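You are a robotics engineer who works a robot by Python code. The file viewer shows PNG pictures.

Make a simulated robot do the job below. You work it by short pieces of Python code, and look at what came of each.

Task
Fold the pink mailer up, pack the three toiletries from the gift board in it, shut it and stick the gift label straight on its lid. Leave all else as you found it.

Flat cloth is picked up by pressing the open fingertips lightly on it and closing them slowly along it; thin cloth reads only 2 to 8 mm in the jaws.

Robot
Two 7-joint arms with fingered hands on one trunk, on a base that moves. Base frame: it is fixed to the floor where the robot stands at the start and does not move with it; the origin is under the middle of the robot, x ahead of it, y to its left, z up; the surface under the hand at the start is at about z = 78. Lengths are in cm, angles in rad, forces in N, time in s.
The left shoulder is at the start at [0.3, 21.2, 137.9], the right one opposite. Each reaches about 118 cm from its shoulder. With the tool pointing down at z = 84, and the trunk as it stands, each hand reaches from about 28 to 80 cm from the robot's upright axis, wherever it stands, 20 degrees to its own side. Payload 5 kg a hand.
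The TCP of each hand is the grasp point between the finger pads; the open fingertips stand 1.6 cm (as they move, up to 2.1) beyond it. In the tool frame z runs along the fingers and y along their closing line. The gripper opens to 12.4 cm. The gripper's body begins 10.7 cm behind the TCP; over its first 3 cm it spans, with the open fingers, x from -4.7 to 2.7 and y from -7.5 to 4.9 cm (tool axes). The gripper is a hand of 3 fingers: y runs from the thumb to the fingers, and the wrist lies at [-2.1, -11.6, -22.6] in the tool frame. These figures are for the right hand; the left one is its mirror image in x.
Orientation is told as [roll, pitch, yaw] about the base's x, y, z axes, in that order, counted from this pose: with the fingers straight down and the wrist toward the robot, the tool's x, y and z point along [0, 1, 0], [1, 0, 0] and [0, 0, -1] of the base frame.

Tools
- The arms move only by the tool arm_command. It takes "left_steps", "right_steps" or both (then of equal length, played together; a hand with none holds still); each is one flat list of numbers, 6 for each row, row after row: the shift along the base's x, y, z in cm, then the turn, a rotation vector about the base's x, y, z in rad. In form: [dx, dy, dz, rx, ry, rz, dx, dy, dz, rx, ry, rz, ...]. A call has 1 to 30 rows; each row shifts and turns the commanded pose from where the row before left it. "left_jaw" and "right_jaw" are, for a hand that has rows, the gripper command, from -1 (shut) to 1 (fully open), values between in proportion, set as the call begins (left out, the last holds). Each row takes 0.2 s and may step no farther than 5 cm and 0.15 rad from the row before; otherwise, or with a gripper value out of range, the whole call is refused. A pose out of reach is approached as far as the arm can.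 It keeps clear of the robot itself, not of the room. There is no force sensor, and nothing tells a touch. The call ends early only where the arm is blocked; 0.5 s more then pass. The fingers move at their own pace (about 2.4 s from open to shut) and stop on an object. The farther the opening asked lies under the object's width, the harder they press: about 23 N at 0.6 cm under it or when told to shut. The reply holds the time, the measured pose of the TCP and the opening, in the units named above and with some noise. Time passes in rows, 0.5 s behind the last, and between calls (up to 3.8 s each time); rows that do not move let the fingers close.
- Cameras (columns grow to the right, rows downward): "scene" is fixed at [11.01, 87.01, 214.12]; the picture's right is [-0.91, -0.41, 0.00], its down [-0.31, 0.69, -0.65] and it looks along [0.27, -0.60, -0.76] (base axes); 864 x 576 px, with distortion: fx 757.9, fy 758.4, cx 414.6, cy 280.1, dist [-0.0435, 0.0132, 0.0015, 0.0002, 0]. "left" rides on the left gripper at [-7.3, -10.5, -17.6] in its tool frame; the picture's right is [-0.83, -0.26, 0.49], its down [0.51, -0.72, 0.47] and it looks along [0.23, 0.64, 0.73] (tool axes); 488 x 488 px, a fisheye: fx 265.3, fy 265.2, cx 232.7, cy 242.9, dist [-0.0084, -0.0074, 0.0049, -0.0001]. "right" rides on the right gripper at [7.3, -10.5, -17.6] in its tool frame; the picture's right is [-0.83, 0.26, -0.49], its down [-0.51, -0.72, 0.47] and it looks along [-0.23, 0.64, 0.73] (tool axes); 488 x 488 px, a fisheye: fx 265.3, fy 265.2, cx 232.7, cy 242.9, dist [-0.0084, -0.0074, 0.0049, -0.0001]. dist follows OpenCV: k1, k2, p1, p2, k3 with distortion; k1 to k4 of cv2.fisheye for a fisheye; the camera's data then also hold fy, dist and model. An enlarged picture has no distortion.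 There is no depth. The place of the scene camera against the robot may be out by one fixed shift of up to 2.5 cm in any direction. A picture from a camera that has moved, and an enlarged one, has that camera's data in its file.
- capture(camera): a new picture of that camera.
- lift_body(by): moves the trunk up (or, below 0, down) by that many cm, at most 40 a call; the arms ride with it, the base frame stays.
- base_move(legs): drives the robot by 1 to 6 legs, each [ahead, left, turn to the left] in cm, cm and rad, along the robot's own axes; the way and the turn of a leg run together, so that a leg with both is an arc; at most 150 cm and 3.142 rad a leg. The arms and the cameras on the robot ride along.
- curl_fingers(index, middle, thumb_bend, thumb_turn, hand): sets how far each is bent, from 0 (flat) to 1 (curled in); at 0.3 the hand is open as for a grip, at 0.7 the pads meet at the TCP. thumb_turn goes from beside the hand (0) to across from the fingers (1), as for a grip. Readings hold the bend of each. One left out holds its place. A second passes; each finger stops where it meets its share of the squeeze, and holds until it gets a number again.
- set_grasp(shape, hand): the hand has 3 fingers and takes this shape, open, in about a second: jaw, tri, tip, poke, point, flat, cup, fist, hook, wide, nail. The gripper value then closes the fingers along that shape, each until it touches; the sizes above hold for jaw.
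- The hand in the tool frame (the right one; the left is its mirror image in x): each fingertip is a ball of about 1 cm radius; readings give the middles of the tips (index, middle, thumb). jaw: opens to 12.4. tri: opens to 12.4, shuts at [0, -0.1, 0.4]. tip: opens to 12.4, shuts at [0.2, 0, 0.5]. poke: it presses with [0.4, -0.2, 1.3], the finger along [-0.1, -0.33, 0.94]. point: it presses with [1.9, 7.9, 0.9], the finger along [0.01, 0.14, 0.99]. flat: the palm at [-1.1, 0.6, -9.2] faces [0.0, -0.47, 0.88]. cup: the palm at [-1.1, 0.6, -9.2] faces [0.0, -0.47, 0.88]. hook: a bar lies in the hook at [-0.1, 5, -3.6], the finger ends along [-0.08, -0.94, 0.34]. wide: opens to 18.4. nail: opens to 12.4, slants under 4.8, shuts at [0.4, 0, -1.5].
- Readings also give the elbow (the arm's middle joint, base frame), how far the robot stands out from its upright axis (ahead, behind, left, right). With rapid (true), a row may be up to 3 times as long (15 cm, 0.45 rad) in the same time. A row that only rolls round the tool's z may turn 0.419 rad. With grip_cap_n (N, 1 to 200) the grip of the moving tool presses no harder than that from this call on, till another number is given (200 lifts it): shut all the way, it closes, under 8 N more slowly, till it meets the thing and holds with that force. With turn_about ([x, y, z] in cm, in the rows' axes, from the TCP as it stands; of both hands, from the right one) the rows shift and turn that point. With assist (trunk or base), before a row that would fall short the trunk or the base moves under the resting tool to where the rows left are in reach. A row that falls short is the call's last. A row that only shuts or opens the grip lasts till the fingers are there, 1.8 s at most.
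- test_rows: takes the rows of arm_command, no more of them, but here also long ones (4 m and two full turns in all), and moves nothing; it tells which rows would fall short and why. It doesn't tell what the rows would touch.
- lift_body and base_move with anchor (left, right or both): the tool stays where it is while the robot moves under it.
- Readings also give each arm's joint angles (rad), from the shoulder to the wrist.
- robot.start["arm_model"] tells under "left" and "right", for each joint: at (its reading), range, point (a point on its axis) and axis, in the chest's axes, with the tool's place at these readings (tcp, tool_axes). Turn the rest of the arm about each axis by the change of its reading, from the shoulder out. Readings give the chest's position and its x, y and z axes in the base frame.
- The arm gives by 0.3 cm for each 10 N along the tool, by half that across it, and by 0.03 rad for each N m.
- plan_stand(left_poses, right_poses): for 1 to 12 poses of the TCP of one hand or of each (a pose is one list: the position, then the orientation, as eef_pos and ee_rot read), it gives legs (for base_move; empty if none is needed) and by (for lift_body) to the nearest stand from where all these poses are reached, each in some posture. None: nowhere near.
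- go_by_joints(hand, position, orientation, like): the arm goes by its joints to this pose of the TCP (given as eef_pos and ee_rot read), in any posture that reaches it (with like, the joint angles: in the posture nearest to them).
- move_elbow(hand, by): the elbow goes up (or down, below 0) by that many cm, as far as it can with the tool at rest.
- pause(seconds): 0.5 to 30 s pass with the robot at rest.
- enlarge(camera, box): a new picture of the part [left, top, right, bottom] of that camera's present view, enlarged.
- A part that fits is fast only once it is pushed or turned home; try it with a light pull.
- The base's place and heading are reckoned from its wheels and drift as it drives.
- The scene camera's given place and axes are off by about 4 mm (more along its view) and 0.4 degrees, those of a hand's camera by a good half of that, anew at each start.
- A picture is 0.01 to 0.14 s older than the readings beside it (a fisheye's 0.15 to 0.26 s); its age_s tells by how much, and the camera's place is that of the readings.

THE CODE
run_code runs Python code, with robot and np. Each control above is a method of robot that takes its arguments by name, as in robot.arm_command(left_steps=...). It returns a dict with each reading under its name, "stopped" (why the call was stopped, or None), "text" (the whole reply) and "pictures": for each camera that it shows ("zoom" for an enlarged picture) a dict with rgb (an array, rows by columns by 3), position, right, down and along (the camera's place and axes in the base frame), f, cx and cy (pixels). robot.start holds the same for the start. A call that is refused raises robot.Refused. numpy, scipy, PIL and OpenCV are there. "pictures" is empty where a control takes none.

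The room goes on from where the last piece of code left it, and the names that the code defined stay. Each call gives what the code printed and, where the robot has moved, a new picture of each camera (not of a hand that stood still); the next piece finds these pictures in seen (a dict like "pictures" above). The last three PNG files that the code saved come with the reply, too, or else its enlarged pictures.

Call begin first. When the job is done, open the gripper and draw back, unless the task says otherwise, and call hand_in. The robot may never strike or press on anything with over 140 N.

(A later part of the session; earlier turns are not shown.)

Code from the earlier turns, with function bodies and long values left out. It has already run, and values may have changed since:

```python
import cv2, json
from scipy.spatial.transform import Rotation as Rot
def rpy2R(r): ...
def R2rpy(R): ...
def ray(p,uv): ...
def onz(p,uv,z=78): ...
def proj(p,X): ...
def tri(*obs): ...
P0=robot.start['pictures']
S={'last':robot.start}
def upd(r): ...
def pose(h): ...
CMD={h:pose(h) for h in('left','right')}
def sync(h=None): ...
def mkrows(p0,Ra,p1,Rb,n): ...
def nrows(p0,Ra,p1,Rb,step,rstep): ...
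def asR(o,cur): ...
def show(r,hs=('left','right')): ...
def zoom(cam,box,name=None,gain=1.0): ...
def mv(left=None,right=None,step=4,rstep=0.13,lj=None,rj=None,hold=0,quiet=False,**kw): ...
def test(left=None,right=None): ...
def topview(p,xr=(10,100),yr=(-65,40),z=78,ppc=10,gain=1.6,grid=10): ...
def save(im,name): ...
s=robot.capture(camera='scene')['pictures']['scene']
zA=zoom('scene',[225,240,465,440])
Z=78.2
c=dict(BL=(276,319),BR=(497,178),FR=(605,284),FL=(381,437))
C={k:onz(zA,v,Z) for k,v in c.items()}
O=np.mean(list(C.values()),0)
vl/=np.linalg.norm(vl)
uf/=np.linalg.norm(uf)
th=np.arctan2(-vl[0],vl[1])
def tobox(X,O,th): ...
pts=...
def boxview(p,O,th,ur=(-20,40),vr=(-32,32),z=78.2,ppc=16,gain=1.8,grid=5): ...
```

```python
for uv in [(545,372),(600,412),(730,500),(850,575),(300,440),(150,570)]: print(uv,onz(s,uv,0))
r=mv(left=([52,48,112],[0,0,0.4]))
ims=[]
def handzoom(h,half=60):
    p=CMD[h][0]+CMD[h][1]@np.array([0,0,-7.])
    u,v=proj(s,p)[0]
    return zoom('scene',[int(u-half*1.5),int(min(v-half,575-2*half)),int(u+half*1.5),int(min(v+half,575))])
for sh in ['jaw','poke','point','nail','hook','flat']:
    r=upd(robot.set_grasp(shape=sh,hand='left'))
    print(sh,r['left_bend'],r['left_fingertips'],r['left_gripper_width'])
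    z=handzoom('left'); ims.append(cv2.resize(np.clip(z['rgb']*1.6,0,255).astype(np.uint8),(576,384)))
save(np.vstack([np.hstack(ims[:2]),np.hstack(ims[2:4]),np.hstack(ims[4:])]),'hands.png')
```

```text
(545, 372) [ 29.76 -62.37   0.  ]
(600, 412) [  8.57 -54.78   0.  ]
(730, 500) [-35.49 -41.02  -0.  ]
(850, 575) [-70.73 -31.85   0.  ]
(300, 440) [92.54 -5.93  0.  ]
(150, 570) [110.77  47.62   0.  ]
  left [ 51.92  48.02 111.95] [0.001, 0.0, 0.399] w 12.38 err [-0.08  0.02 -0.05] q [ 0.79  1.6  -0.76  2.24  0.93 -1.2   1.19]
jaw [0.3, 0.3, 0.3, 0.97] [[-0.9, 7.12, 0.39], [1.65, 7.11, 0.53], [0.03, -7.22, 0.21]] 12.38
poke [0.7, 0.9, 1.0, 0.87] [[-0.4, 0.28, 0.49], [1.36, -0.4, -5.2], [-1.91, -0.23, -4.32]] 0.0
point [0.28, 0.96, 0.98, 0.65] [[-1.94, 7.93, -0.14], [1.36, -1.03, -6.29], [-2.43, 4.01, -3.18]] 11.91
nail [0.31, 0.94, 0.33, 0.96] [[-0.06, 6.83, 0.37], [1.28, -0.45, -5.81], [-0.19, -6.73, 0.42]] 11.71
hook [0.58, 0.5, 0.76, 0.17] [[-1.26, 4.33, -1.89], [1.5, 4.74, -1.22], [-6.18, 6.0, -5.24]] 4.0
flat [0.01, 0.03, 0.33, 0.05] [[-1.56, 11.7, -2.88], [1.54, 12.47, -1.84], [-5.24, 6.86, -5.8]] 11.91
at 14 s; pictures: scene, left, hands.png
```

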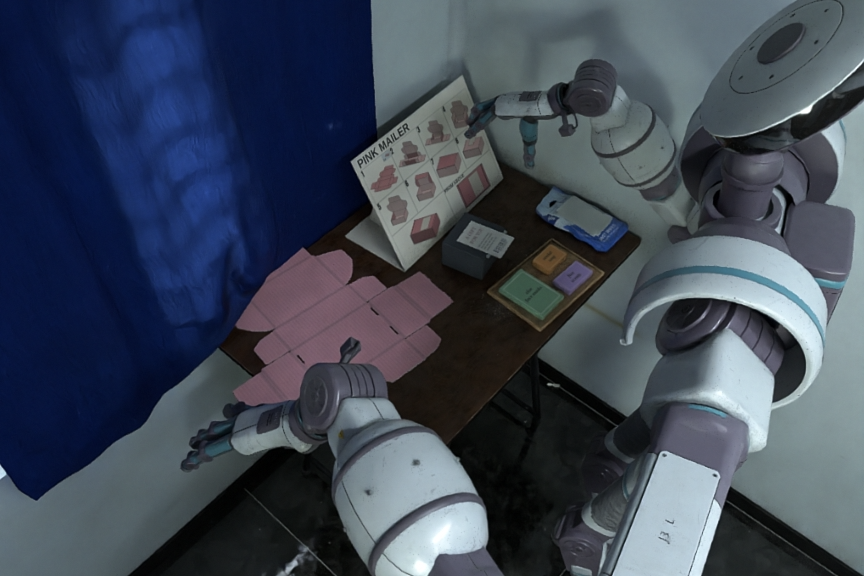

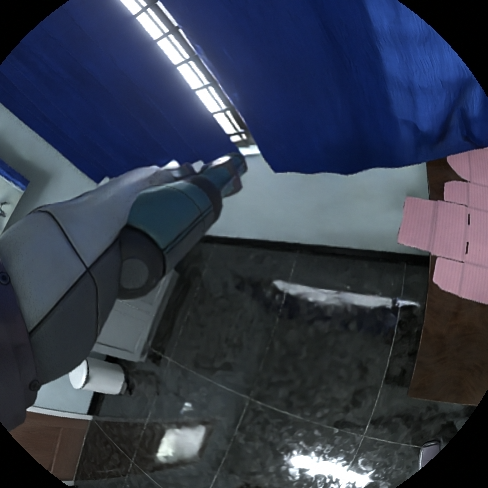

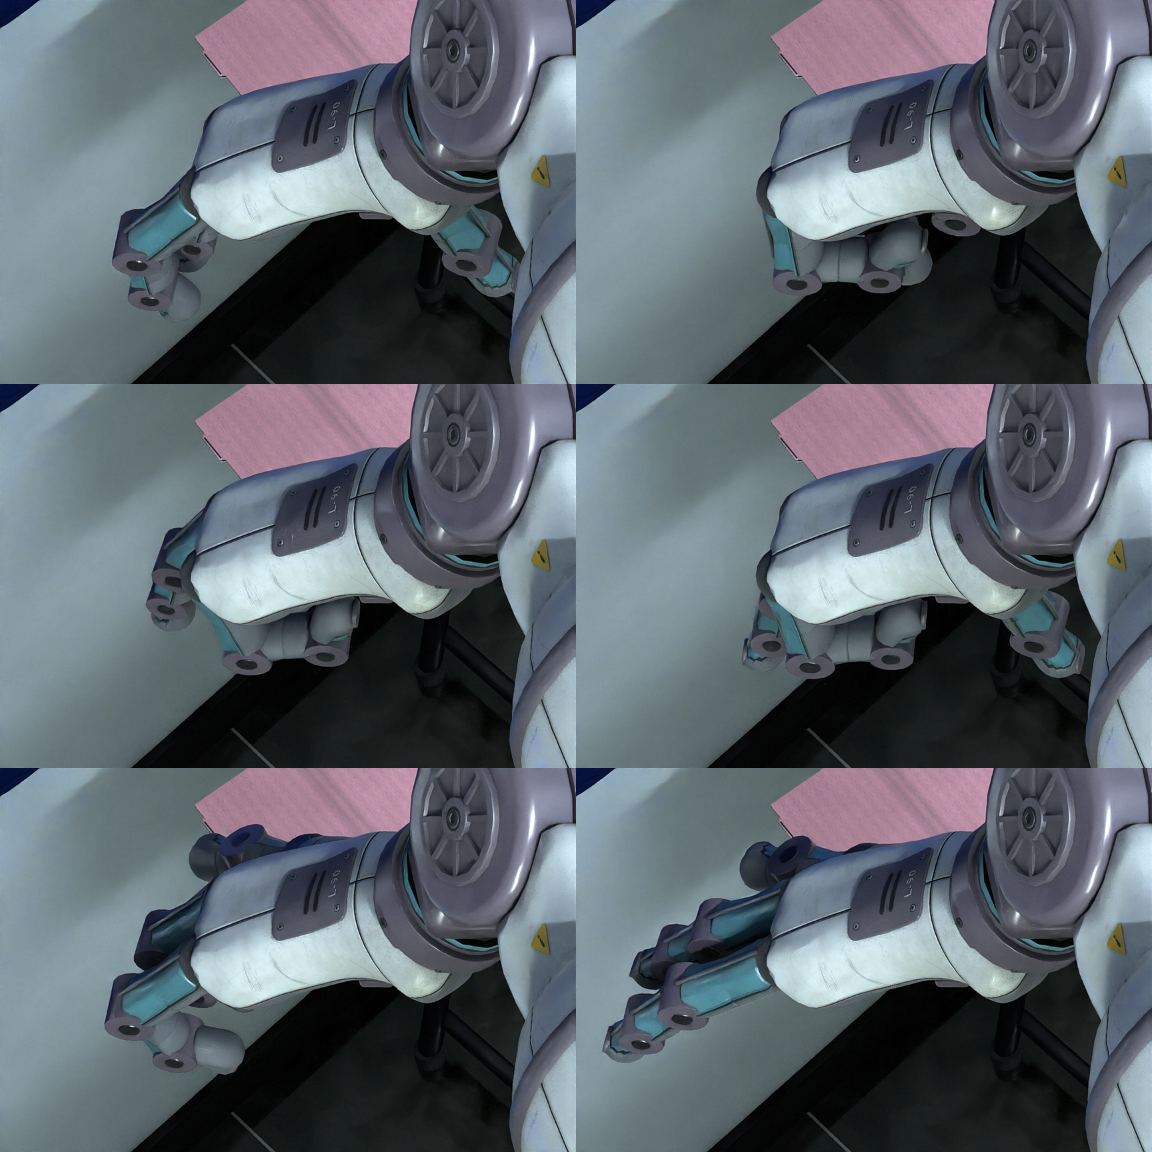

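```python
r=upd(robot.set_grasp(shape='jaw',hand='left'))
# hand long axis along +x, palm to the right
Rt=Rot.from_euler('x',-1.75).as_matrix()@rpy2R([0,-0.6,0])
Rt=Rot.from_euler('z',0.2).as_matrix()@Rt
print(R2rpy(Rt))
t=test(left=([62,45,112],Rt))
```

```text
[-1.72  0.1   0.79]
left hand would fall short: row 1 (row 1: joint 3, 7 at its end (1 is at the shoulder); short by 3.1 cm and 0.506 rad; another posture of the arm reaches the last pose; with assist the robot looks for a place from which the rows are in reach)
left fingertips at the last pose, as now bent (base frame): [[67.3, 50.4, 112.1], [67.6, 49.7, 109.7], [57.8, 40.3, 114.0]]
at 15 s; pictures: scene
```

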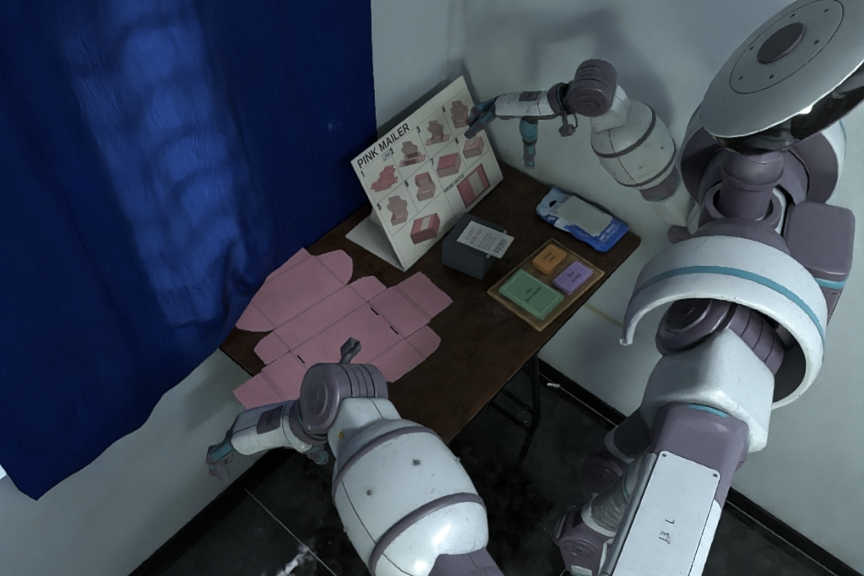

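```python
AM=robot.start['arm_model']
def chest(r=None):
    r=r or S['last']
    return np.array(r['chest position'],float), np.array(r['chest axes'],float).T
def fk(h,q,ch=None,full=False):
    m=AM[h]; cp,cR=ch or chest()
    R=np.eye(3);t=np.zeros(3);pts=[];axs=[]
    for i in range(7):
        a=np.array(m['axis'][i]);a=a/np.linalg.norm(a);p=np.array(m['point'][i])
        pts.append(R@p+t);axs.append(R@a)
        Ri=Rot.from_rotvec(a*(q[i]-m['at'][i])).as_matrix()
        t=t+R@(p-Ri@p);R=R@Ri
    P=cR@(R@np.array(m['tcp'])+t)+cp; RR=cR@R@np.array(m['tool_axes']).T
    if full: return P,RR,[cR@x+cp for x in pts],[cR@a for a in axs]
    return P,RR
for h in('left','right'):
    P,RR,pts,_=fk(h,S['last'][h+'_joint angles'],full=True); print(P,pose(h)[0],R2rpy(RR),pts[3],S['last'][h+'_elbow'],pts[5])
def ik(h,P,R,q0,ch=None,it=150,margin=0.03):
    rng=np.array(AM[h]['range']); q=np.array(q0,float)
    for k in range(it):
        p,RR,pts,axs=fk(h,q,ch,True)
        U,_,Vt=np.linalg.svd(RR);RR=U@Vt
        e=np.r_[(P-p)/30,Rot.from_matrix(R@RR.T).as_rotvec()]
        if np.linalg.norm(e)<1e-3: break
        J=np.array([np.r_[np.cross(axs[i],p-pts[i])/30,axs[i]] for i in range(7)]).T
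        act=np.ones(7)
        for _ in range(2):
            Ja=J*act
            dq=Ja.T@np.linalg.solve(Ja@Ja.T+0.002*np.eye(6),e)
            lim=((q<=rng[:,0]+margin+1e-6)&(dq<0))|((q>=rng[:,1]-margin-1e-6)&(dq>0))
            if not lim.any(): break
            act[lim]=0
        dq*=min(1,0.4/max(np.abs(dq).max(),1e-9))
        q=np.clip(q+dq,rng[:,0]+margin,rng[:,1]-margin)
    return q,np.linalg.norm(e)
def iksols(h,P,R,n=30,ch=None):
    rng=np.array(AM[h]['range']); rs=np.random.RandomState(0); out=[]
    for i in range(n):
        q0=rng[:,0]+(rng[:,1]-rng[:,0])*(0.15+0.7*rs.rand(7))
        q,e=ik(h,np.array(P,float),R,q0,ch,it=60)
        if e<3e-3:
            el=fk(h,q,ch,True)[2][3]; mg=np.min(np.minimum(q-rng[:,0],rng[:,1]-q))
            out.append((q,el,mg))
    out.sort(key=lambda x:x[1][2]); return out
for q,el,mg in iksols('left',[62,45,112],Rt): print(q,el,round(mg,2))
```

```text
[ 51.95  47.98 111.98] [ 51.85  47.82 111.95] [-0.  -0.   0.4] [  3.25  69.3  138.28] [2.96, 69.07, 138.44] [ 40.43  45.49 134.51]
[ 47.54 -36.21 109.9 ] [ 47.35 -36.23 109.84] [-0.01 -0.24 -0.06] [  2.19 -44.51  96.1 ] [2.04, -44.8, 96.17] [ 30.84 -37.12 129.08]
[ 0.24 -0.02  0.75  1.97  1.18 -0.97  0.72] [ 8.97 22.98 90.59] 0.38
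[ 0.26 -0.04  0.77  1.97 -1.98  1.   -2.44] [ 9.94 21.95 90.75] 0.36
[ 0.08  0.2   0.56  1.97  1.26 -0.69  0.86] [ 1.45 32.82 91.18] 0.54
[ 0.31 -0.08  0.82  1.97 -2.    1.06 -2.47] [11.96 19.93 91.23] 0.32
[ 0.33 -0.11  0.85  1.97  1.13 -1.09  0.65] [12.98 18.97 91.54] 0.3
[ 0.43 -0.18  0.95  1.97  1.08 -1.21  0.59] [16.92 15.65 93.1 ] 0.22
[-0.01  0.35  0.46  1.97 -1.85  0.52 -2.19] [-2.06 39.23 93.29] 0.54
[ 0.49 -0.22  1.01  1.97  1.05 -1.27  0.55] [19.3  13.92 94.31] 0.18
[ 0.54 -0.25  1.07  1.97  1.02 -1.32  0.52] [21.15 12.72 95.4 ] 0.15
[-0.08  0.5   0.36  1.97  1.28 -0.34  1.07] [-4.53 45.52 96.59] 0.54
[ 0.64 -0.29  1.17  1.97  0.97 -1.42  0.46] [24.73 10.71 97.82] 0.11
[ 0.69 -0.31  1.23  1.97  0.94 -1.47  0.42] [26.57  9.84 99.26] 0.09
[ 0.69 -0.31  1.23  1.97  0.94 -1.47  0.42] [26.75  9.77 99.4 ] 0.09
[ 0.71 -0.32  1.25  1.97  0.93 -1.48  0.41] [27.16  9.6  99.74] 0.08
[-0.15  0.67  0.27  1.97 -2.01  0.17 -1.8 ] [ -5.95  51.84 101.22] 0.54
[-0.18  0.77  0.21  1.97  0.61 -0.08  1.93] [ -6.17  55.22 104.38] 0.54
[-0.18  0.78  0.21  1.97  0.49 -0.07  2.06] [ -6.17  55.54 104.7 ] 0.54
[-0.19  0.79  0.2   1.97 -2.79  0.07 -0.94] [ -6.16  55.87 105.04] 0.07
[-0.2   0.84  0.17  1.97  2.7   0.07 -0.12] [ -6.06  57.42 106.74] 0.16
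[ 1.07 -0.37  1.62  1.97  0.7  -1.75  0.16] [ 37.61   7.64 110.79] 0.04
[-0.23  0.97  0.1   1.97 -1.15 -0.18 -2.46] [ -5.33  60.99 111.27] 0.54
[ 1.38 -0.3   1.95  1.97  0.43 -1.92 -0.12] [ 44.41  10.45 122.13] 0.08
[ 1.51 -0.24  2.09  1.97  0.29 -1.98 -0.27] [ 46.49  13.07 127.38] 0.03
[ 0.09  1.44 -0.57  1.97  1.88  0.67  1.13] [  3.17  68.6  129.59] 0.54
[ 0.17  1.46 -0.66  1.97 -1.26 -0.69 -2.  ] [  3.6   68.68 130.2 ] 0.54
[ 0.21  1.46 -0.71  1.97  1.89  0.7   1.14] [  3.8   68.71 130.48] 0.54
[ 1.81  1.46 -2.42  1.97 -1.21 -0.86 -1.92] [  8.15  68.72 135.92] 0.15
[ 1.91  1.45 -2.54  1.97 -1.21 -0.87 -1.91] [  8.71  68.64 136.55] 0.03
[-0.91  1.85  0.17  1.97 -1.15 -1.04 -1.83] [ 14.02  67.24 141.72] 0.24
at 15 s; pictures: none, as the robot has not moved
```

```python
def gj(h,P,R,like=None):
    R=asR(R,None)
    a=dict(hand=h,position=[float(x) for x in P],orientation=[float(x) for x in R2rpy(R)])
    if like is not None: a['like']=[float(x) for x in like]
    r=upd(robot.go_by_joints(**a)); CMD[h]=(np.array(P,float),R)
    if r['stopped']: sync(h)
    show(r,(h,)); return r
r=gj('left',[62,45,112],Rt,[0.08,0.2,0.56,1.97,1.26,-0.69,0.86])
def toolview(h,p,x=0,yr=(-14,16),zr=(-22,5),ppc=18,gain=1.7):
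    P,R=pose(h)
    ys=np.arange(yr[0],yr[1],1/ppc); zs=np.arange(zr[0],zr[1],1/ppc)
    Y,Zz=np.meshgrid(ys,zs); L=np.stack([np.full(Y.size,x),Y.ravel(),Zz.ravel()],1)
    uv=proj(p,L@R.T+P).astype(np.float32)
    im=cv2.remap(np.ascontiguousarray(p['rgb']),uv[:,0].reshape(Y.shape),uv[:,1].reshape(Y.shape),cv2.INTER_CUBIC)
    im=np.clip(im.astype(float)*gain,0,255).astype(np.uint8)
    for y in range(-10,16,5):
        for z in range(-20,5,5): cv2.drawMarker(im,(int((y-yr[0])*ppc),int((z-zr[0])*ppc)),(255,255,0),cv2.MARKER_CROSS,10 if (y,z)==(0,0) else 5,1)
    for t in S['last'][h+'_fingertips']: cv2.circle(im,(int((t[1]-yr[0])*ppc),int((t[2]-zr[0])*ppc)),ppc,(255,0,0),1)
    return im
ims=[]
for sh in ['jaw','poke','point','nail','hook','flat']:
    r=upd(robot.set_grasp(shape=sh,hand='left'))
    z=handzoom('left',65); ims.append(toolview('left',z))
save(np.vstack([np.hstack(ims[:3]),np.hstack(ims[3:])]),'hands.png')
```

```text
Traceback (most recent call last):
  File "code12", line 9, in <module>
    r=gj('left',[62,45,112],Rt,[0.08,0.2,0.56,1.97,1.26,-0.69,0.86])
  File "code12", line 6, in gj
    r=upd(robot.go_by_joints(**a)); CMD[h]=(np.array(P,float),R)
          ~~~~~~~~~~~~~~~~~~^^^^^
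Refused: it found no way there; nothing moved
at 17 s; pictures: scene
```

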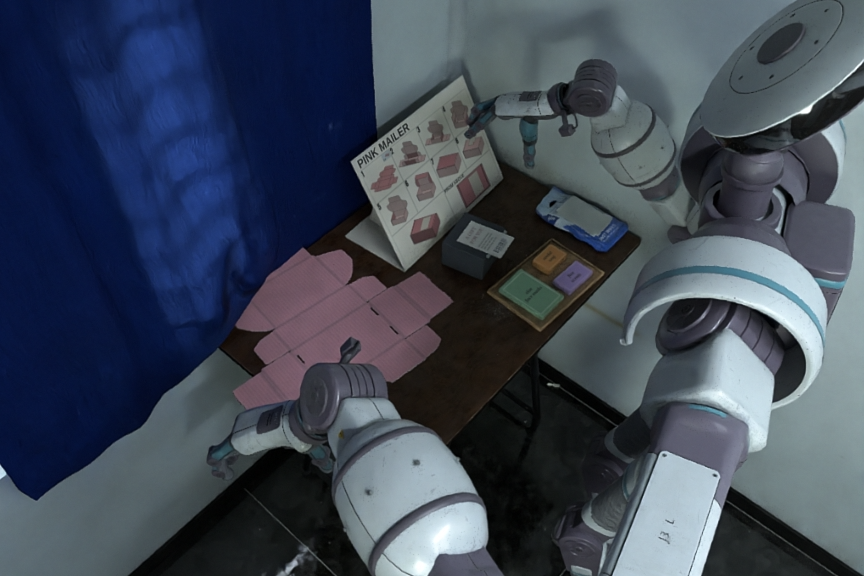

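```python
r=upd(robot.move_elbow(hand='left',by=-40)); print(r['text'])
t=test(left=([62,45,112],Rt))
```

```text
t: 21.9
left_eef_pos: [51.81, 48.12, 111.53]
left_ee_rot: [-0.002, 0.008, 0.4]
left_gripper_width: 11.76
left_shape: jaw
left_bend: [0.3, 0.3, 0.34, 0.97]
left_fingertips: [[-0.89, 7.12, 0.4], [1.65, 7.18, 0.48], [-0.07, -7.16, 0.14]]
left_joint angles: [1.272, 1.593, -1.222, 2.241, 0.937, -1.208, 1.183]
left_elbow: [3.2, 69.06, 137.63]
left hand out of reach, approached as far as the arm can: row 1
right_eef_pos: [47.54, -36.19, 110.0]
right_ee_rot: [-0.007, -0.238, -0.065]
right_gripper_width: 12.38
right_shape: jaw
right_bend: [0.3, 0.3, 0.3, 0.97]
right_fingertips: [[0.93, 7.12, 0.36], [-1.63, 7.23, 0.52], [0.07, -7.19, 0.18]]
right_joint angles: [0.096, 0.492, 0.344, 2.519, 0.515, -1.634, 0.25]
right_elbow: [2.73, -44.75, 95.85]
trunk travel left (down, up): [-56.0, 0.3]
robot x, y, heading: [-0.2, 0.24, -0.002]
stands out: [60.6, 26.0, 77.5, 53.3]
chest position: [-1.3, 0.38, 137.77]
chest axes: [[0.9907, 0.0, -0.136], [-0.0004, 1.0, -0.0025], [0.136, 0.0026, 0.9907]]
stopped (right hand): the arm was blocked; the commanded pose is now the measured one
left hand would fall short: row 1 (row 1: joint 3, 7 at its end (1 is at the shoulder); short by 3.0 cm and 0.506 rad; another posture of the arm reaches the last pose; with assist the robot looks for a place from which the rows are in reach)
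left fingertips at the last pose, as now bent (base frame): [[67.2, 49.9, 111.8], [67.4, 49.5, 109.3], [57.0, 39.8, 112.4]]
at 22 s; pictures: scene, left
```

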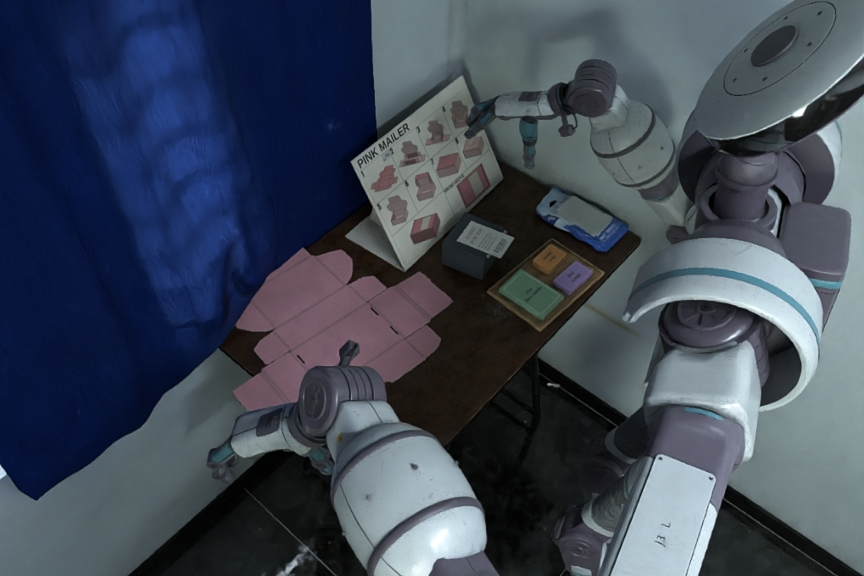

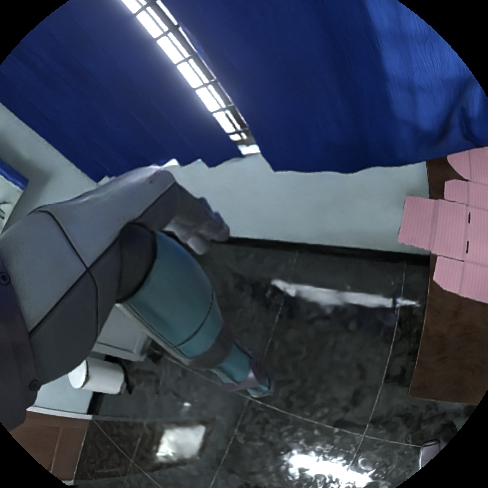

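```python
r=upd(robot.base_move(legs=[[2,17,0],[0,0,-0.28]])); print(r['text']); sync()
```

```text
t: 27.4
left_eef_pos: [65.05, 48.36, 111.63]
left_ee_rot: [0.001, 0.006, 0.118]
left_gripper_width: 11.76
left_shape: jaw
left_bend: [0.3, 0.3, 0.34, 0.97]
left_fingertips: [[-0.89, 7.12, 0.4], [1.65, 7.18, 0.48], [-0.07, -7.16, 0.14]]
left_joint angles: [1.271, 1.593, -1.222, 2.239, 0.937, -1.208, 1.182]
left_elbow: [24.36, 82.43, 137.75]
right_eef_pos: [37.47, -31.35, 110.13]
right_ee_rot: [-0.002, -0.24, -0.347]
right_gripper_width: 12.38
right_shape: jaw
right_bend: [0.3, 0.3, 0.3, 0.97]
right_fingertips: [[0.93, 7.12, 0.36], [-1.63, 7.23, 0.52], [0.07, -7.19, 0.18]]
right_joint angles: [0.099, 0.496, 0.346, 2.52, 0.52, -1.637, 0.251]
right_elbow: [-8.4, -26.97, 95.95]
trunk travel left (down, up): [-55.9, 0.4]
robot x, y, heading: [2.42, 16.91, -0.284]
stands out: [60.7, 26.0, 77.1, 53.7]
chest position: [0.89, 17.12, 137.84]
chest axes: [[0.9519, -0.2745, -0.1363], [0.2771, 0.9608, 0.0003], [0.1309, -0.0381, 0.9907]]
at 27 s; pictures: scene, right, left
```

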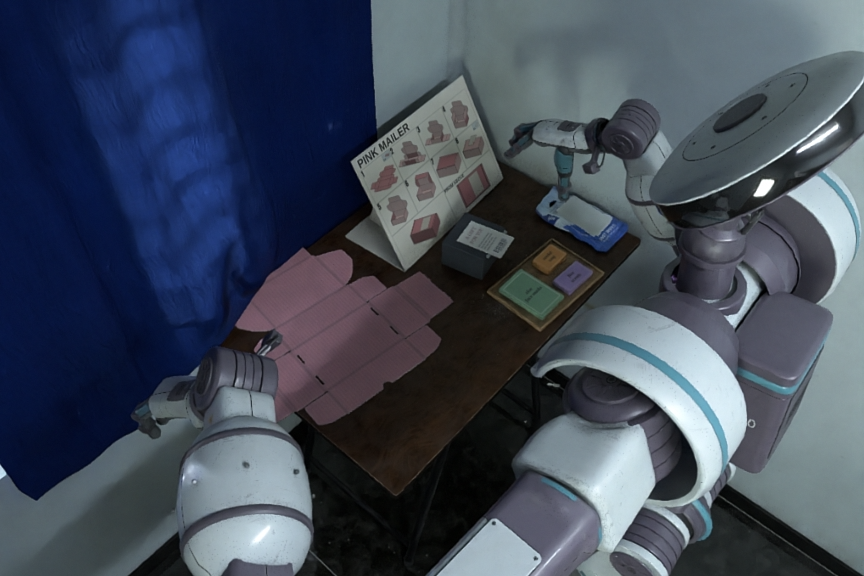

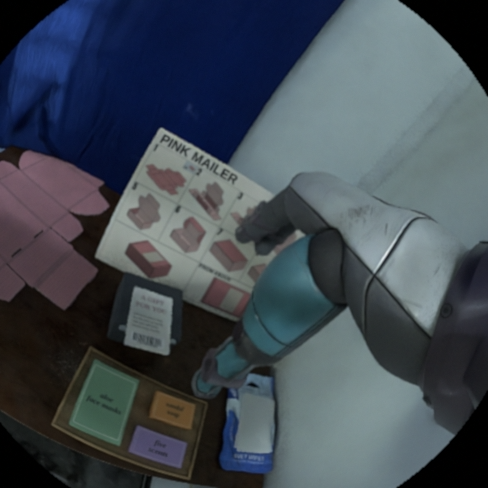

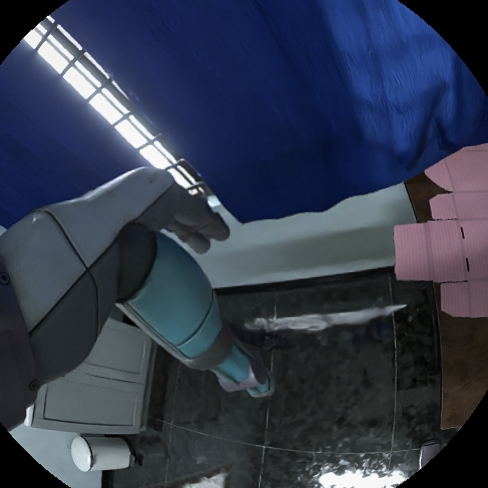

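```python
s=robot.capture(camera='scene')['pictures']['scene']
# sheet corners in scene px: TL,TR,BR,BL
cor=np.array([(351,162),(463,74),(503,179),(404,271)],float)
rays=[ray(s,c) for c in cor]
def sheetpt(a,b):
    Hm=cv2.getPerspectiveTransform(np.float32([[0,0],[1,0],[1,1],[0,1]]),np.float32(cor))
    return cv2.perspectiveTransform(np.float32([[[a,b]]]),Hm)[0,0]
def sheetzoom(a0,b0,a1,b1,W=1100):
    q=np.array([sheetpt(a0,b0),sheetpt(a1,b0),sheetpt(a1,b1),sheetpt(a0,b1)])
    z=zoom('scene',[int(q[:,0].min()-2),int(q[:,1].min()-2),int(q[:,0].max()+2),int(q[:,1].max()+2)])
    qq=np.array([proj(z,ray(s,x)[0]+100*ray(s,x)[1])[0] for x in q])
    Hh=int(W*(b1-b0)/(a1-a0)*0.72)
    M=cv2.getPerspectiveTransform(np.float32(qq),np.float32([[0,0],[W,0],[W,Hh],[0,Hh]]))
    return np.clip(cv2.warpPerspective(z['rgb'],M,(W,Hh),flags=cv2.INTER_CUBIC)*2.2,0,255).astype(np.uint8)
save(sheetzoom(0,0.1,0.52,0.72),'s1.png');save(sheetzoom(0.48,0.1,1,0.72),'s2.png');save(sheetzoom(0,0.65,1,1),'s3.png')
```

```text
at 30 s; pictures: s1.png, s2.png, s3.png
```

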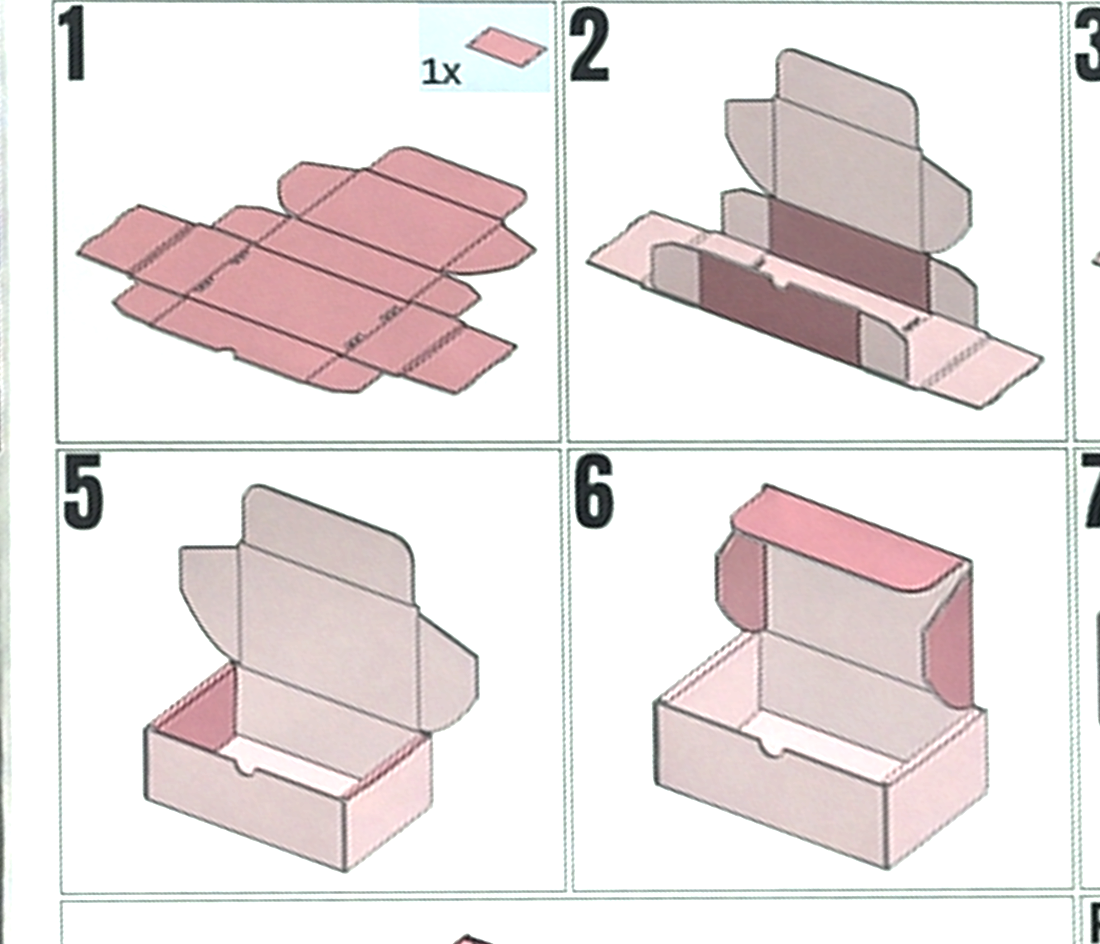

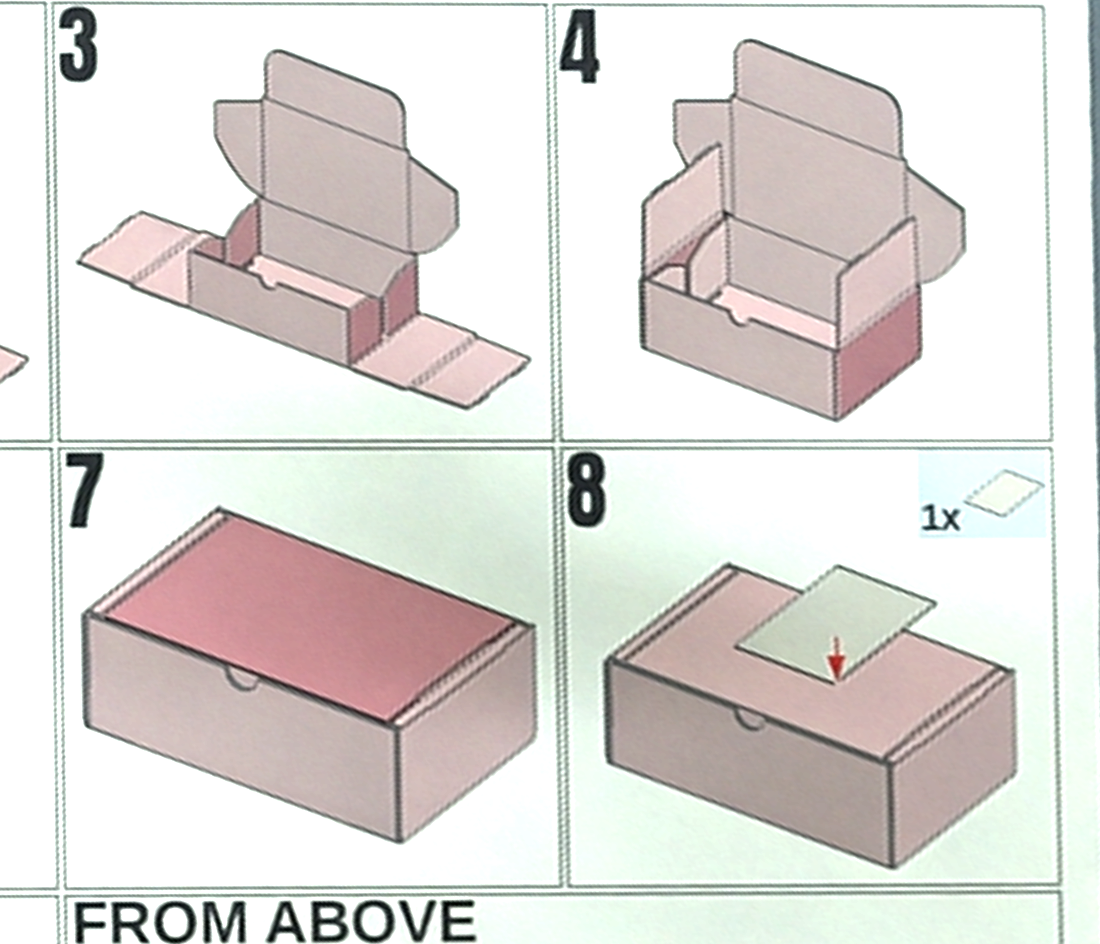

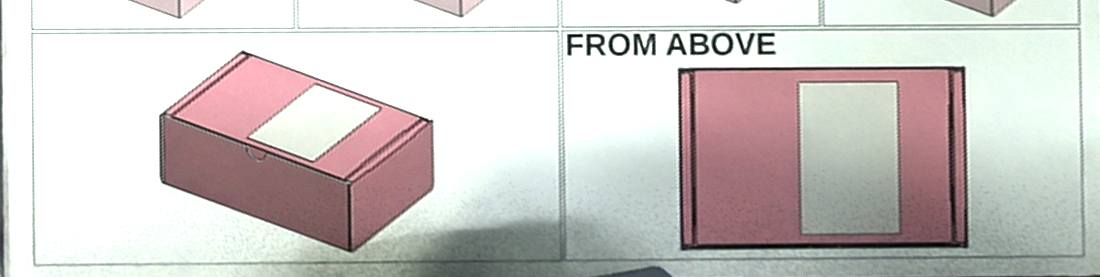

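```python
HT=-0.28; OW=np.array([2.4,16.9,0])
def Rz(a): return Rot.from_euler('z',a).as_matrix()
def Rx(a): return Rot.from_euler('x',a).as_matrix()
def Ry(a): return Rot.from_euler('y',a).as_matrix()
def Wp(u,v,z): return OW+Rz(HT)@np.array([u,v,z],float)
def toW(X): return Rz(-HT)@(np.array(X,float)-OW)
def WR(r=0,p=0,y=0): return Rz(HT)@rpy2R([r,p,y])
r=mv(right=(Wp(55,-28,104),WR(0,0,0)))
r=mv(left=(Wp(58,42,100),WR(0,0,0)))
for q,el,mg in iksols('left',*CMD['left']): print(q,toW(el),round(mg,2))
```

```text
right [ 47.65 -24.98 103.79] [-0.003, 0.002, -0.283] w 12.39 err [ 0.13  0.23 -0.21] q [ 0.36  0.46 -0.04  2.27  0.41 -1.78  0.32]
  left [ 69.9   41.42 100.  ] [-0.003, -0.002, -0.279] w 11.76 err [0.15 0.18 0.  ] q [ 1.14  1.41 -1.29  2.05  0.86 -0.88  0.88]
[ 0.44  0.11  0.47  2.06  0.25 -1.78 -0.36] [17.43 27.87 93.25] 0.22
[ 0.38  0.24  0.38  2.06 -2.78  1.74  2.93] [14.69 33.5  93.51] 0.08
[ 0.48  0.04  0.52  2.06  0.19 -1.8  -0.45] [19.2  24.58 93.58] 0.2
[ 0.37  0.27  0.36  2.06  0.38 -1.73 -0.18] [14.1  34.82 93.72] 0.28
[ 0.31  0.43  0.27  2.06  0.5  -1.65 -0.02] [11.29 41.67 95.67] 0.36
[ 0.29  0.48  0.23  2.06  0.53 -1.62  0.04] [10.45 43.99 96.68] 0.39
[ 0.65 -0.2   0.74  2.06 -0.05 -1.82 -0.77] [25.81 13.97 97.49] 0.18
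[ 0.28  0.53  0.21  2.06  0.56 -1.59  0.08] [ 9.87 45.72 97.56] 0.41
[ 0.25  0.7   0.11  2.06  0.65 -1.49  0.23] [  8.08  52.   101.78] 0.46
[ 0.79 -0.33  0.9   2.06 -0.21 -1.8  -0.98] [ 30.23   8.26 102.23] 0.07
[ 0.82 -0.35  0.93  2.06 -0.24 -1.79 -1.01] [ 30.93   7.45 103.14] 0.06
[ 0.82 -0.35  0.94  2.06 -0.24 -1.79 -1.02] [ 31.09   7.28 103.34] 0.05
[ 0.24  0.77  0.06  2.06  0.69 -1.44  0.29] [  7.54  54.52 104.01] 0.46
[ 0.85 -0.37  0.98  2.06 -0.27 -1.78 -1.06] [ 31.9    6.4  104.46] 0.03
[ 0.26  1.04 -0.14  2.06  0.79 -1.24  0.51] [  6.9   62.08 113.69] 0.46
[ 0.31  1.16 -0.26  2.06 -2.32  1.15 -2.53] [  7.27  64.46 118.5 ] 0.46
[ 0.41  1.26 -0.43  2.06 -2.3   1.07 -2.45] [  7.9   66.02 122.84] 0.46
[ 0.45  1.28 -0.48  2.06  0.85 -1.05  0.71] [  8.1   66.33 123.94] 0.46
[ 1.09  1.41 -1.24  2.06  0.86 -0.89  0.87] [ 10.1   67.64 132.09] 0.46
[ 1.32  1.42 -1.49  2.06 -2.28  0.86 -2.24] [ 10.58  67.69 133.68] 0.46
[-0.66  1.99  0.25  2.06  0.74 -0.56  1.35] [ 17.46  64.21 149.39] 0.46
[-0.63  2.04  0.19  2.06 -2.44  0.52 -1.72] [ 18.47  63.29 151.09] 0.43
[ 2.09 -0.25  2.35  2.06  2.29  1.02  1.02] [ 44.94  11.71 152.68] 0.15
[ 2.16 -0.18  2.43  2.06  2.28  0.95  0.93] [ 44.35  14.84 155.7 ] 0.14
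[ 2.24 -0.07  2.53  2.06  2.28  0.83  0.81] [ 43.09  19.71 159.34] 0.03
at 36 s; pictures: scene, right, left
```

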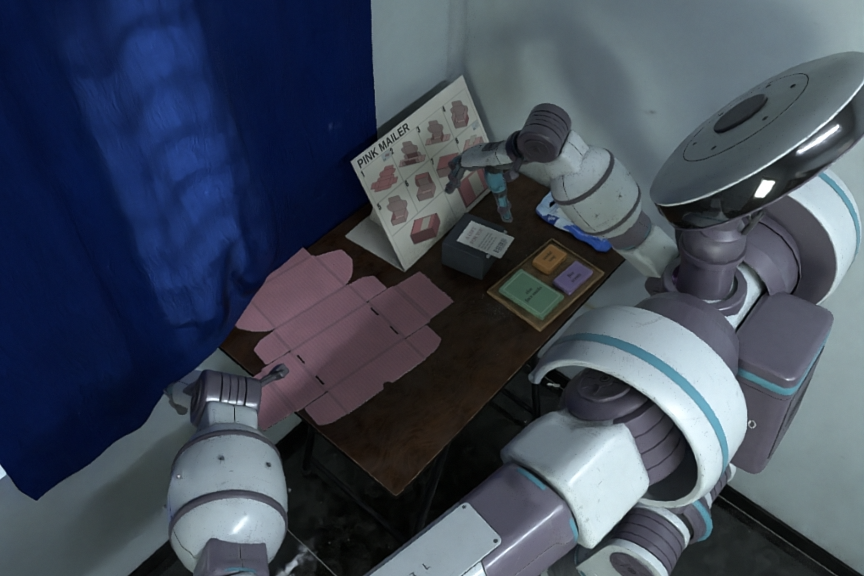

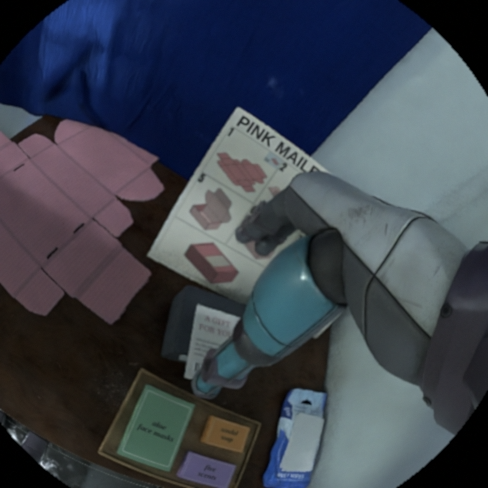

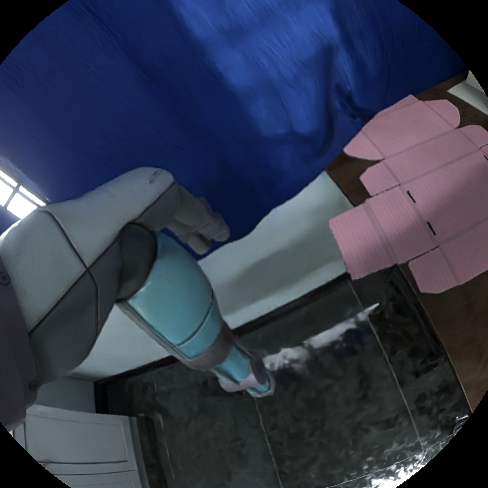

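```python
r=upd(robot.move_elbow(hand='left',by=-32)); show(r); print(toW(r['left_elbow']), r['trunk travel left (down, up)'])
Rt=Rz(HT+0.1)@Rx(-1.75)@rpy2R([0,-0.6,0])
t=test(left=(Wp(58,36,104),Rt))
```

```text
left [69.93 41.43 99.98] [-0.003, -0.002, -0.279] w 11.76 err [ 0.18  0.19 -0.02] q [ 0.25  0.67  0.13  2.05  0.64 -1.5   0.2 ]
  right [ 47.48 -25.07 103.78] [-0.003, 0.0, -0.283] w 12.39 err [-0.04  0.14 -0.22] q [ 0.35  0.46 -0.04  2.27  0.4  -1.78  0.32]
[  8.45  51.18 101.03] [-55.9, 0.4]
every row is in reach
left fingertips at the last pose, as now bent (base frame): [[74.9, 38.3, 104.1], [74.9, 37.8, 101.7], [61.7, 32.6, 104.8]]
at 42 s; pictures: scene
```

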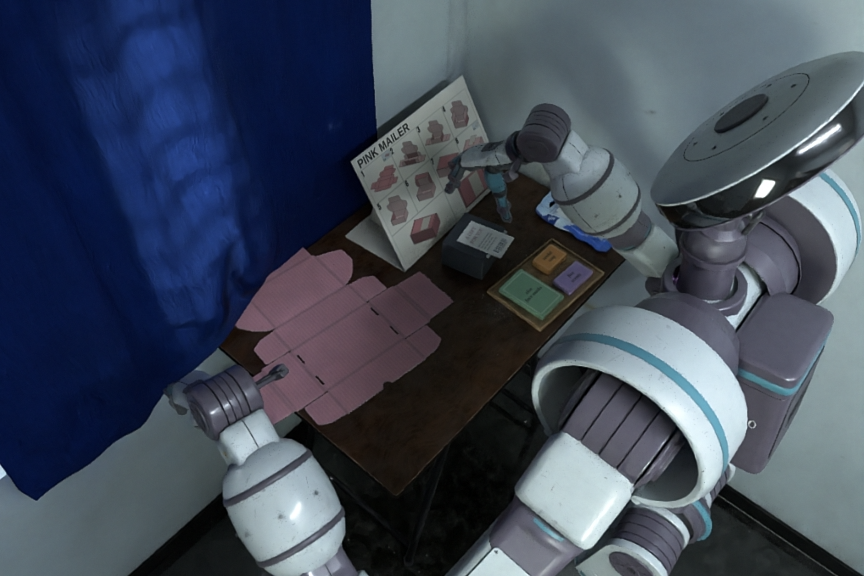

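```python
r=mv(left=(Wp(58,36,104),Rt))
def toolview(h,p,x=0,yr=(-14,16),zr=(-22,5),ppc=18,gain=1.7):
    P,R=pose(h)
    ys=np.arange(yr[0],yr[1],1/ppc); zs=np.arange(zr[0],zr[1],1/ppc)
    Y,Zz=np.meshgrid(ys,zs); L=np.stack([np.full(Y.size,x),Y.ravel(),Zz.ravel()],1)
    uv=proj(p,L@R.T+P).astype(np.float32)
    im=cv2.remap(np.ascontiguousarray(p['rgb']),uv[:,0].reshape(Y.shape),uv[:,1].reshape(Y.shape),cv2.INTER_CUBIC)
    im=np.clip(im.astype(float)*gain,0,255).astype(np.uint8)
    for y in range(-10,16,5):
        for z in range(-20,5,5): cv2.drawMarker(im,(int((y-yr[0])*ppc),int((z-zr[0])*ppc)),(255,255,0),cv2.MARKER_CROSS,12 if (y,z)==(0,0) else 5,1)
    for t in S['last'][h+'_fingertips']: cv2.circle(im,(int((t[1]-yr[0])*ppc),int((t[2]-zr[0])*ppc)),ppc,(255,0,0),1)
    return im
ims=[]
for sh in ['jaw','poke','point','nail','hook','flat']:
    r=upd(robot.set_grasp(shape=sh,hand='left'))
    r=upd(robot.pause(seconds=0.7))
    print(sh,r['left_bend'],r['left_fingertips'],r['left_gripper_width'])
    z=handzoom('left',75); ims.append(toolview('left',z))
save(np.vstack([np.hstack(ims[:3]),np.hstack(ims[3:])]),'hands.png')
```

```text
left [ 68.23  35.66 104.05] [-1.721, 0.102, 0.412] w 11.76 err [0.14 0.19 0.05] q [-0.07  0.16  0.44  1.98  1.49 -0.59  0.6 ]
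jaw [0.3, 0.3, 0.34, 0.97] [[-0.89, 7.12, 0.4], [1.65, 7.18, 0.48], [-0.07, -7.16, 0.14]] 11.76
poke [0.71, 0.93, 1.0, 1.0] [[-0.46, 0.18, 0.36], [1.33, -0.49, -5.61], [-0.76, -0.39, -5.09]] 0.01
point [0.28, 1.0, 1.0, 0.87] [[-1.9, 7.8, 0.03], [1.45, -0.89, -6.95], [-2.33, 3.64, -3.21]] 0.01
nail [0.3, 0.93, 0.34, 0.99] [[-0.05, 7.12, 0.28], [1.25, -0.39, -5.52], [0.01, -7.19, 0.26]] 11.15
hook [0.59, 0.52, 0.78, 0.13] [[-1.2, 4.23, -1.98], [1.37, 4.74, -1.2], [-6.18, 5.87, -5.23]] 3.99
flat [0.0, 0.0, 0.71, 0.0] [[-1.5, 11.91, -2.95], [1.48, 13.11, -2.41], [-5.16, 6.93, -5.77]] 0.02
at 60 s; pictures: scene, left, hands.png
```

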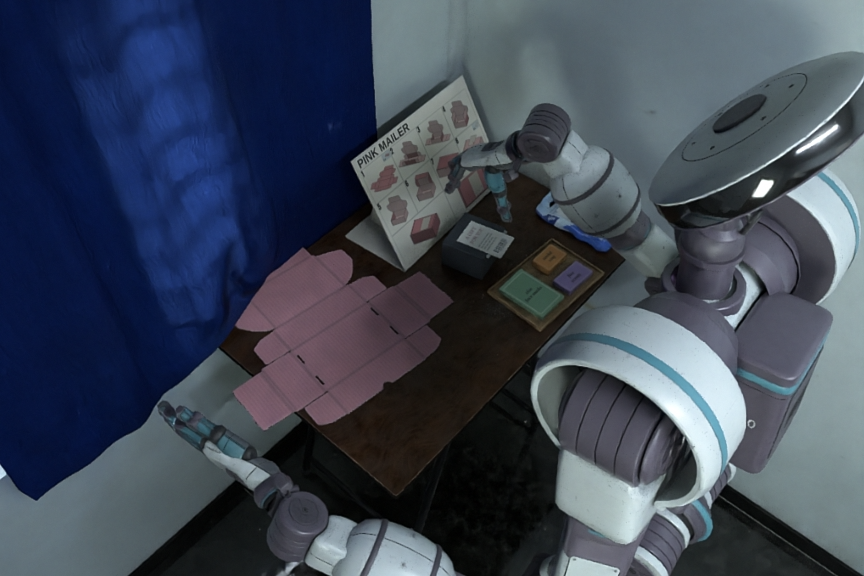

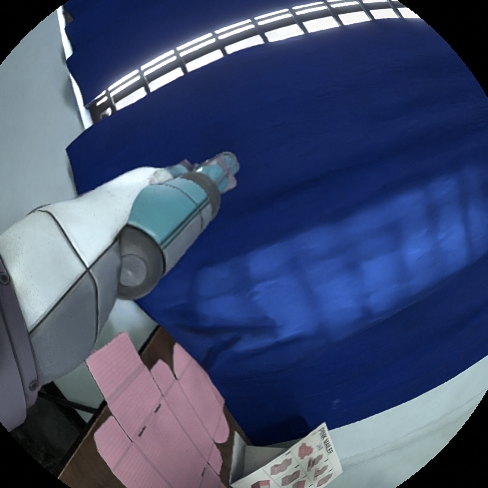

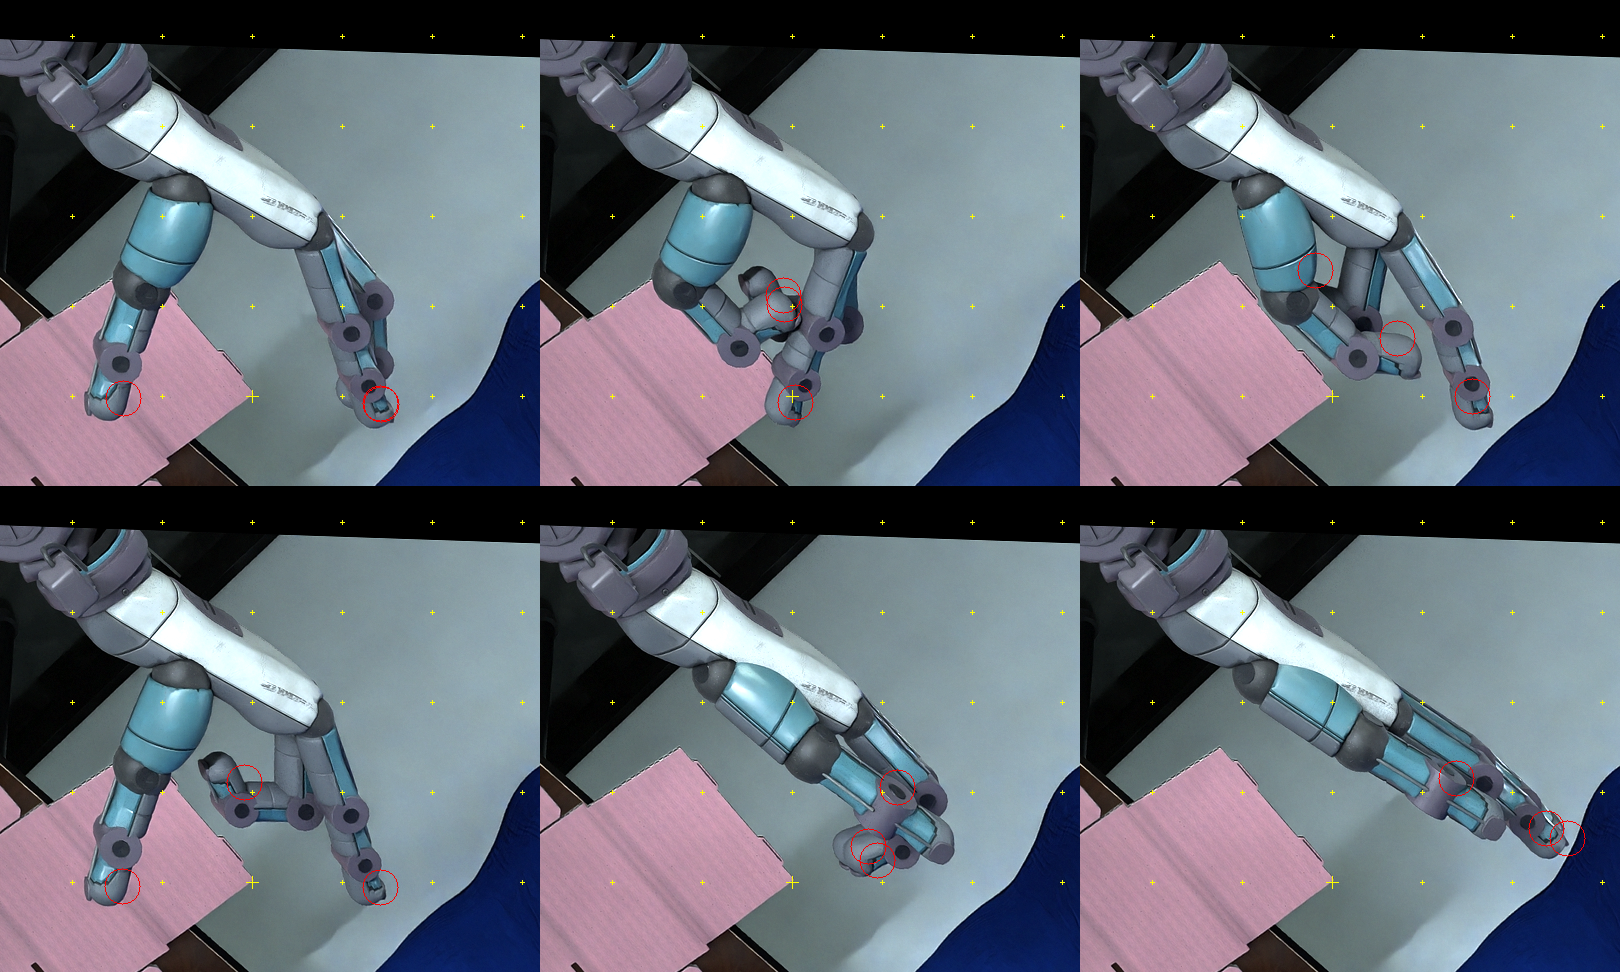

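```python
def grip(h,g,n=8,**kw):
    a={h+'_steps':[0.]*6*n,h+'_jaw':g}; a.update(kw)
    r=upd(robot.arm_command(**a)); return r
ims=[]
for sh,g in [('nail',-0.3),('nail',-0.6),('nail',-1),('jaw',-1),('wide',1),('wide',0.5)]:
    if S['last']['left_shape']!=sh: r=upd(robot.set_grasp(shape=sh,hand='left'))
    r=grip('left',g,10)
    print(sh,g,r['left_bend'],r['left_fingertips'],r['left_gripper_width'])
    z=handzoom('left',62); ims.append(toolview('left',z))
save(np.vstack([np.hstack(ims[:3]),np.hstack(ims[3:])]),'hands.png')
```

```text
nail -0.3 [0.67, 0.93, 0.48, 1.0] [[-0.45, 3.15, -1.5], [1.38, -0.41, -5.69], [-0.31, -3.31, -1.56]] 4.25
nail -0.6 [0.72, 0.93, 0.5, 1.0] [[-0.53, 2.23, -1.35], [1.38, -0.41, -5.69], [-0.35, -2.36, -1.63]] 2.44
nail -1 [0.76, 1.0, 0.55, 1.0] [[-0.73, 0.5, -1.5], [1.28, -0.18, -7.12], [-0.29, -0.87, -1.72]] 0.0
jaw -1 [0.7, 0.71, 0.7, 1.0] [[-0.81, 0.56, 0.47], [1.54, 0.49, 0.41], [-0.03, -0.88, 0.44]] 0.02
wide 1 [0.15, 0.16, 0.0, 1.0] [[-0.88, 10.11, -1.9], [1.61, 10.26, -1.83], [0.1, -10.29, -2.02]] 18.36
wide 0.5 [0.27, 0.27, 0.19, 0.97] [[-0.8, 7.74, 0.06], [1.61, 7.86, -0.01], [0.03, -7.84, -0.19]] 13.64
at 86 s; pictures: scene, left, hands.png
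```

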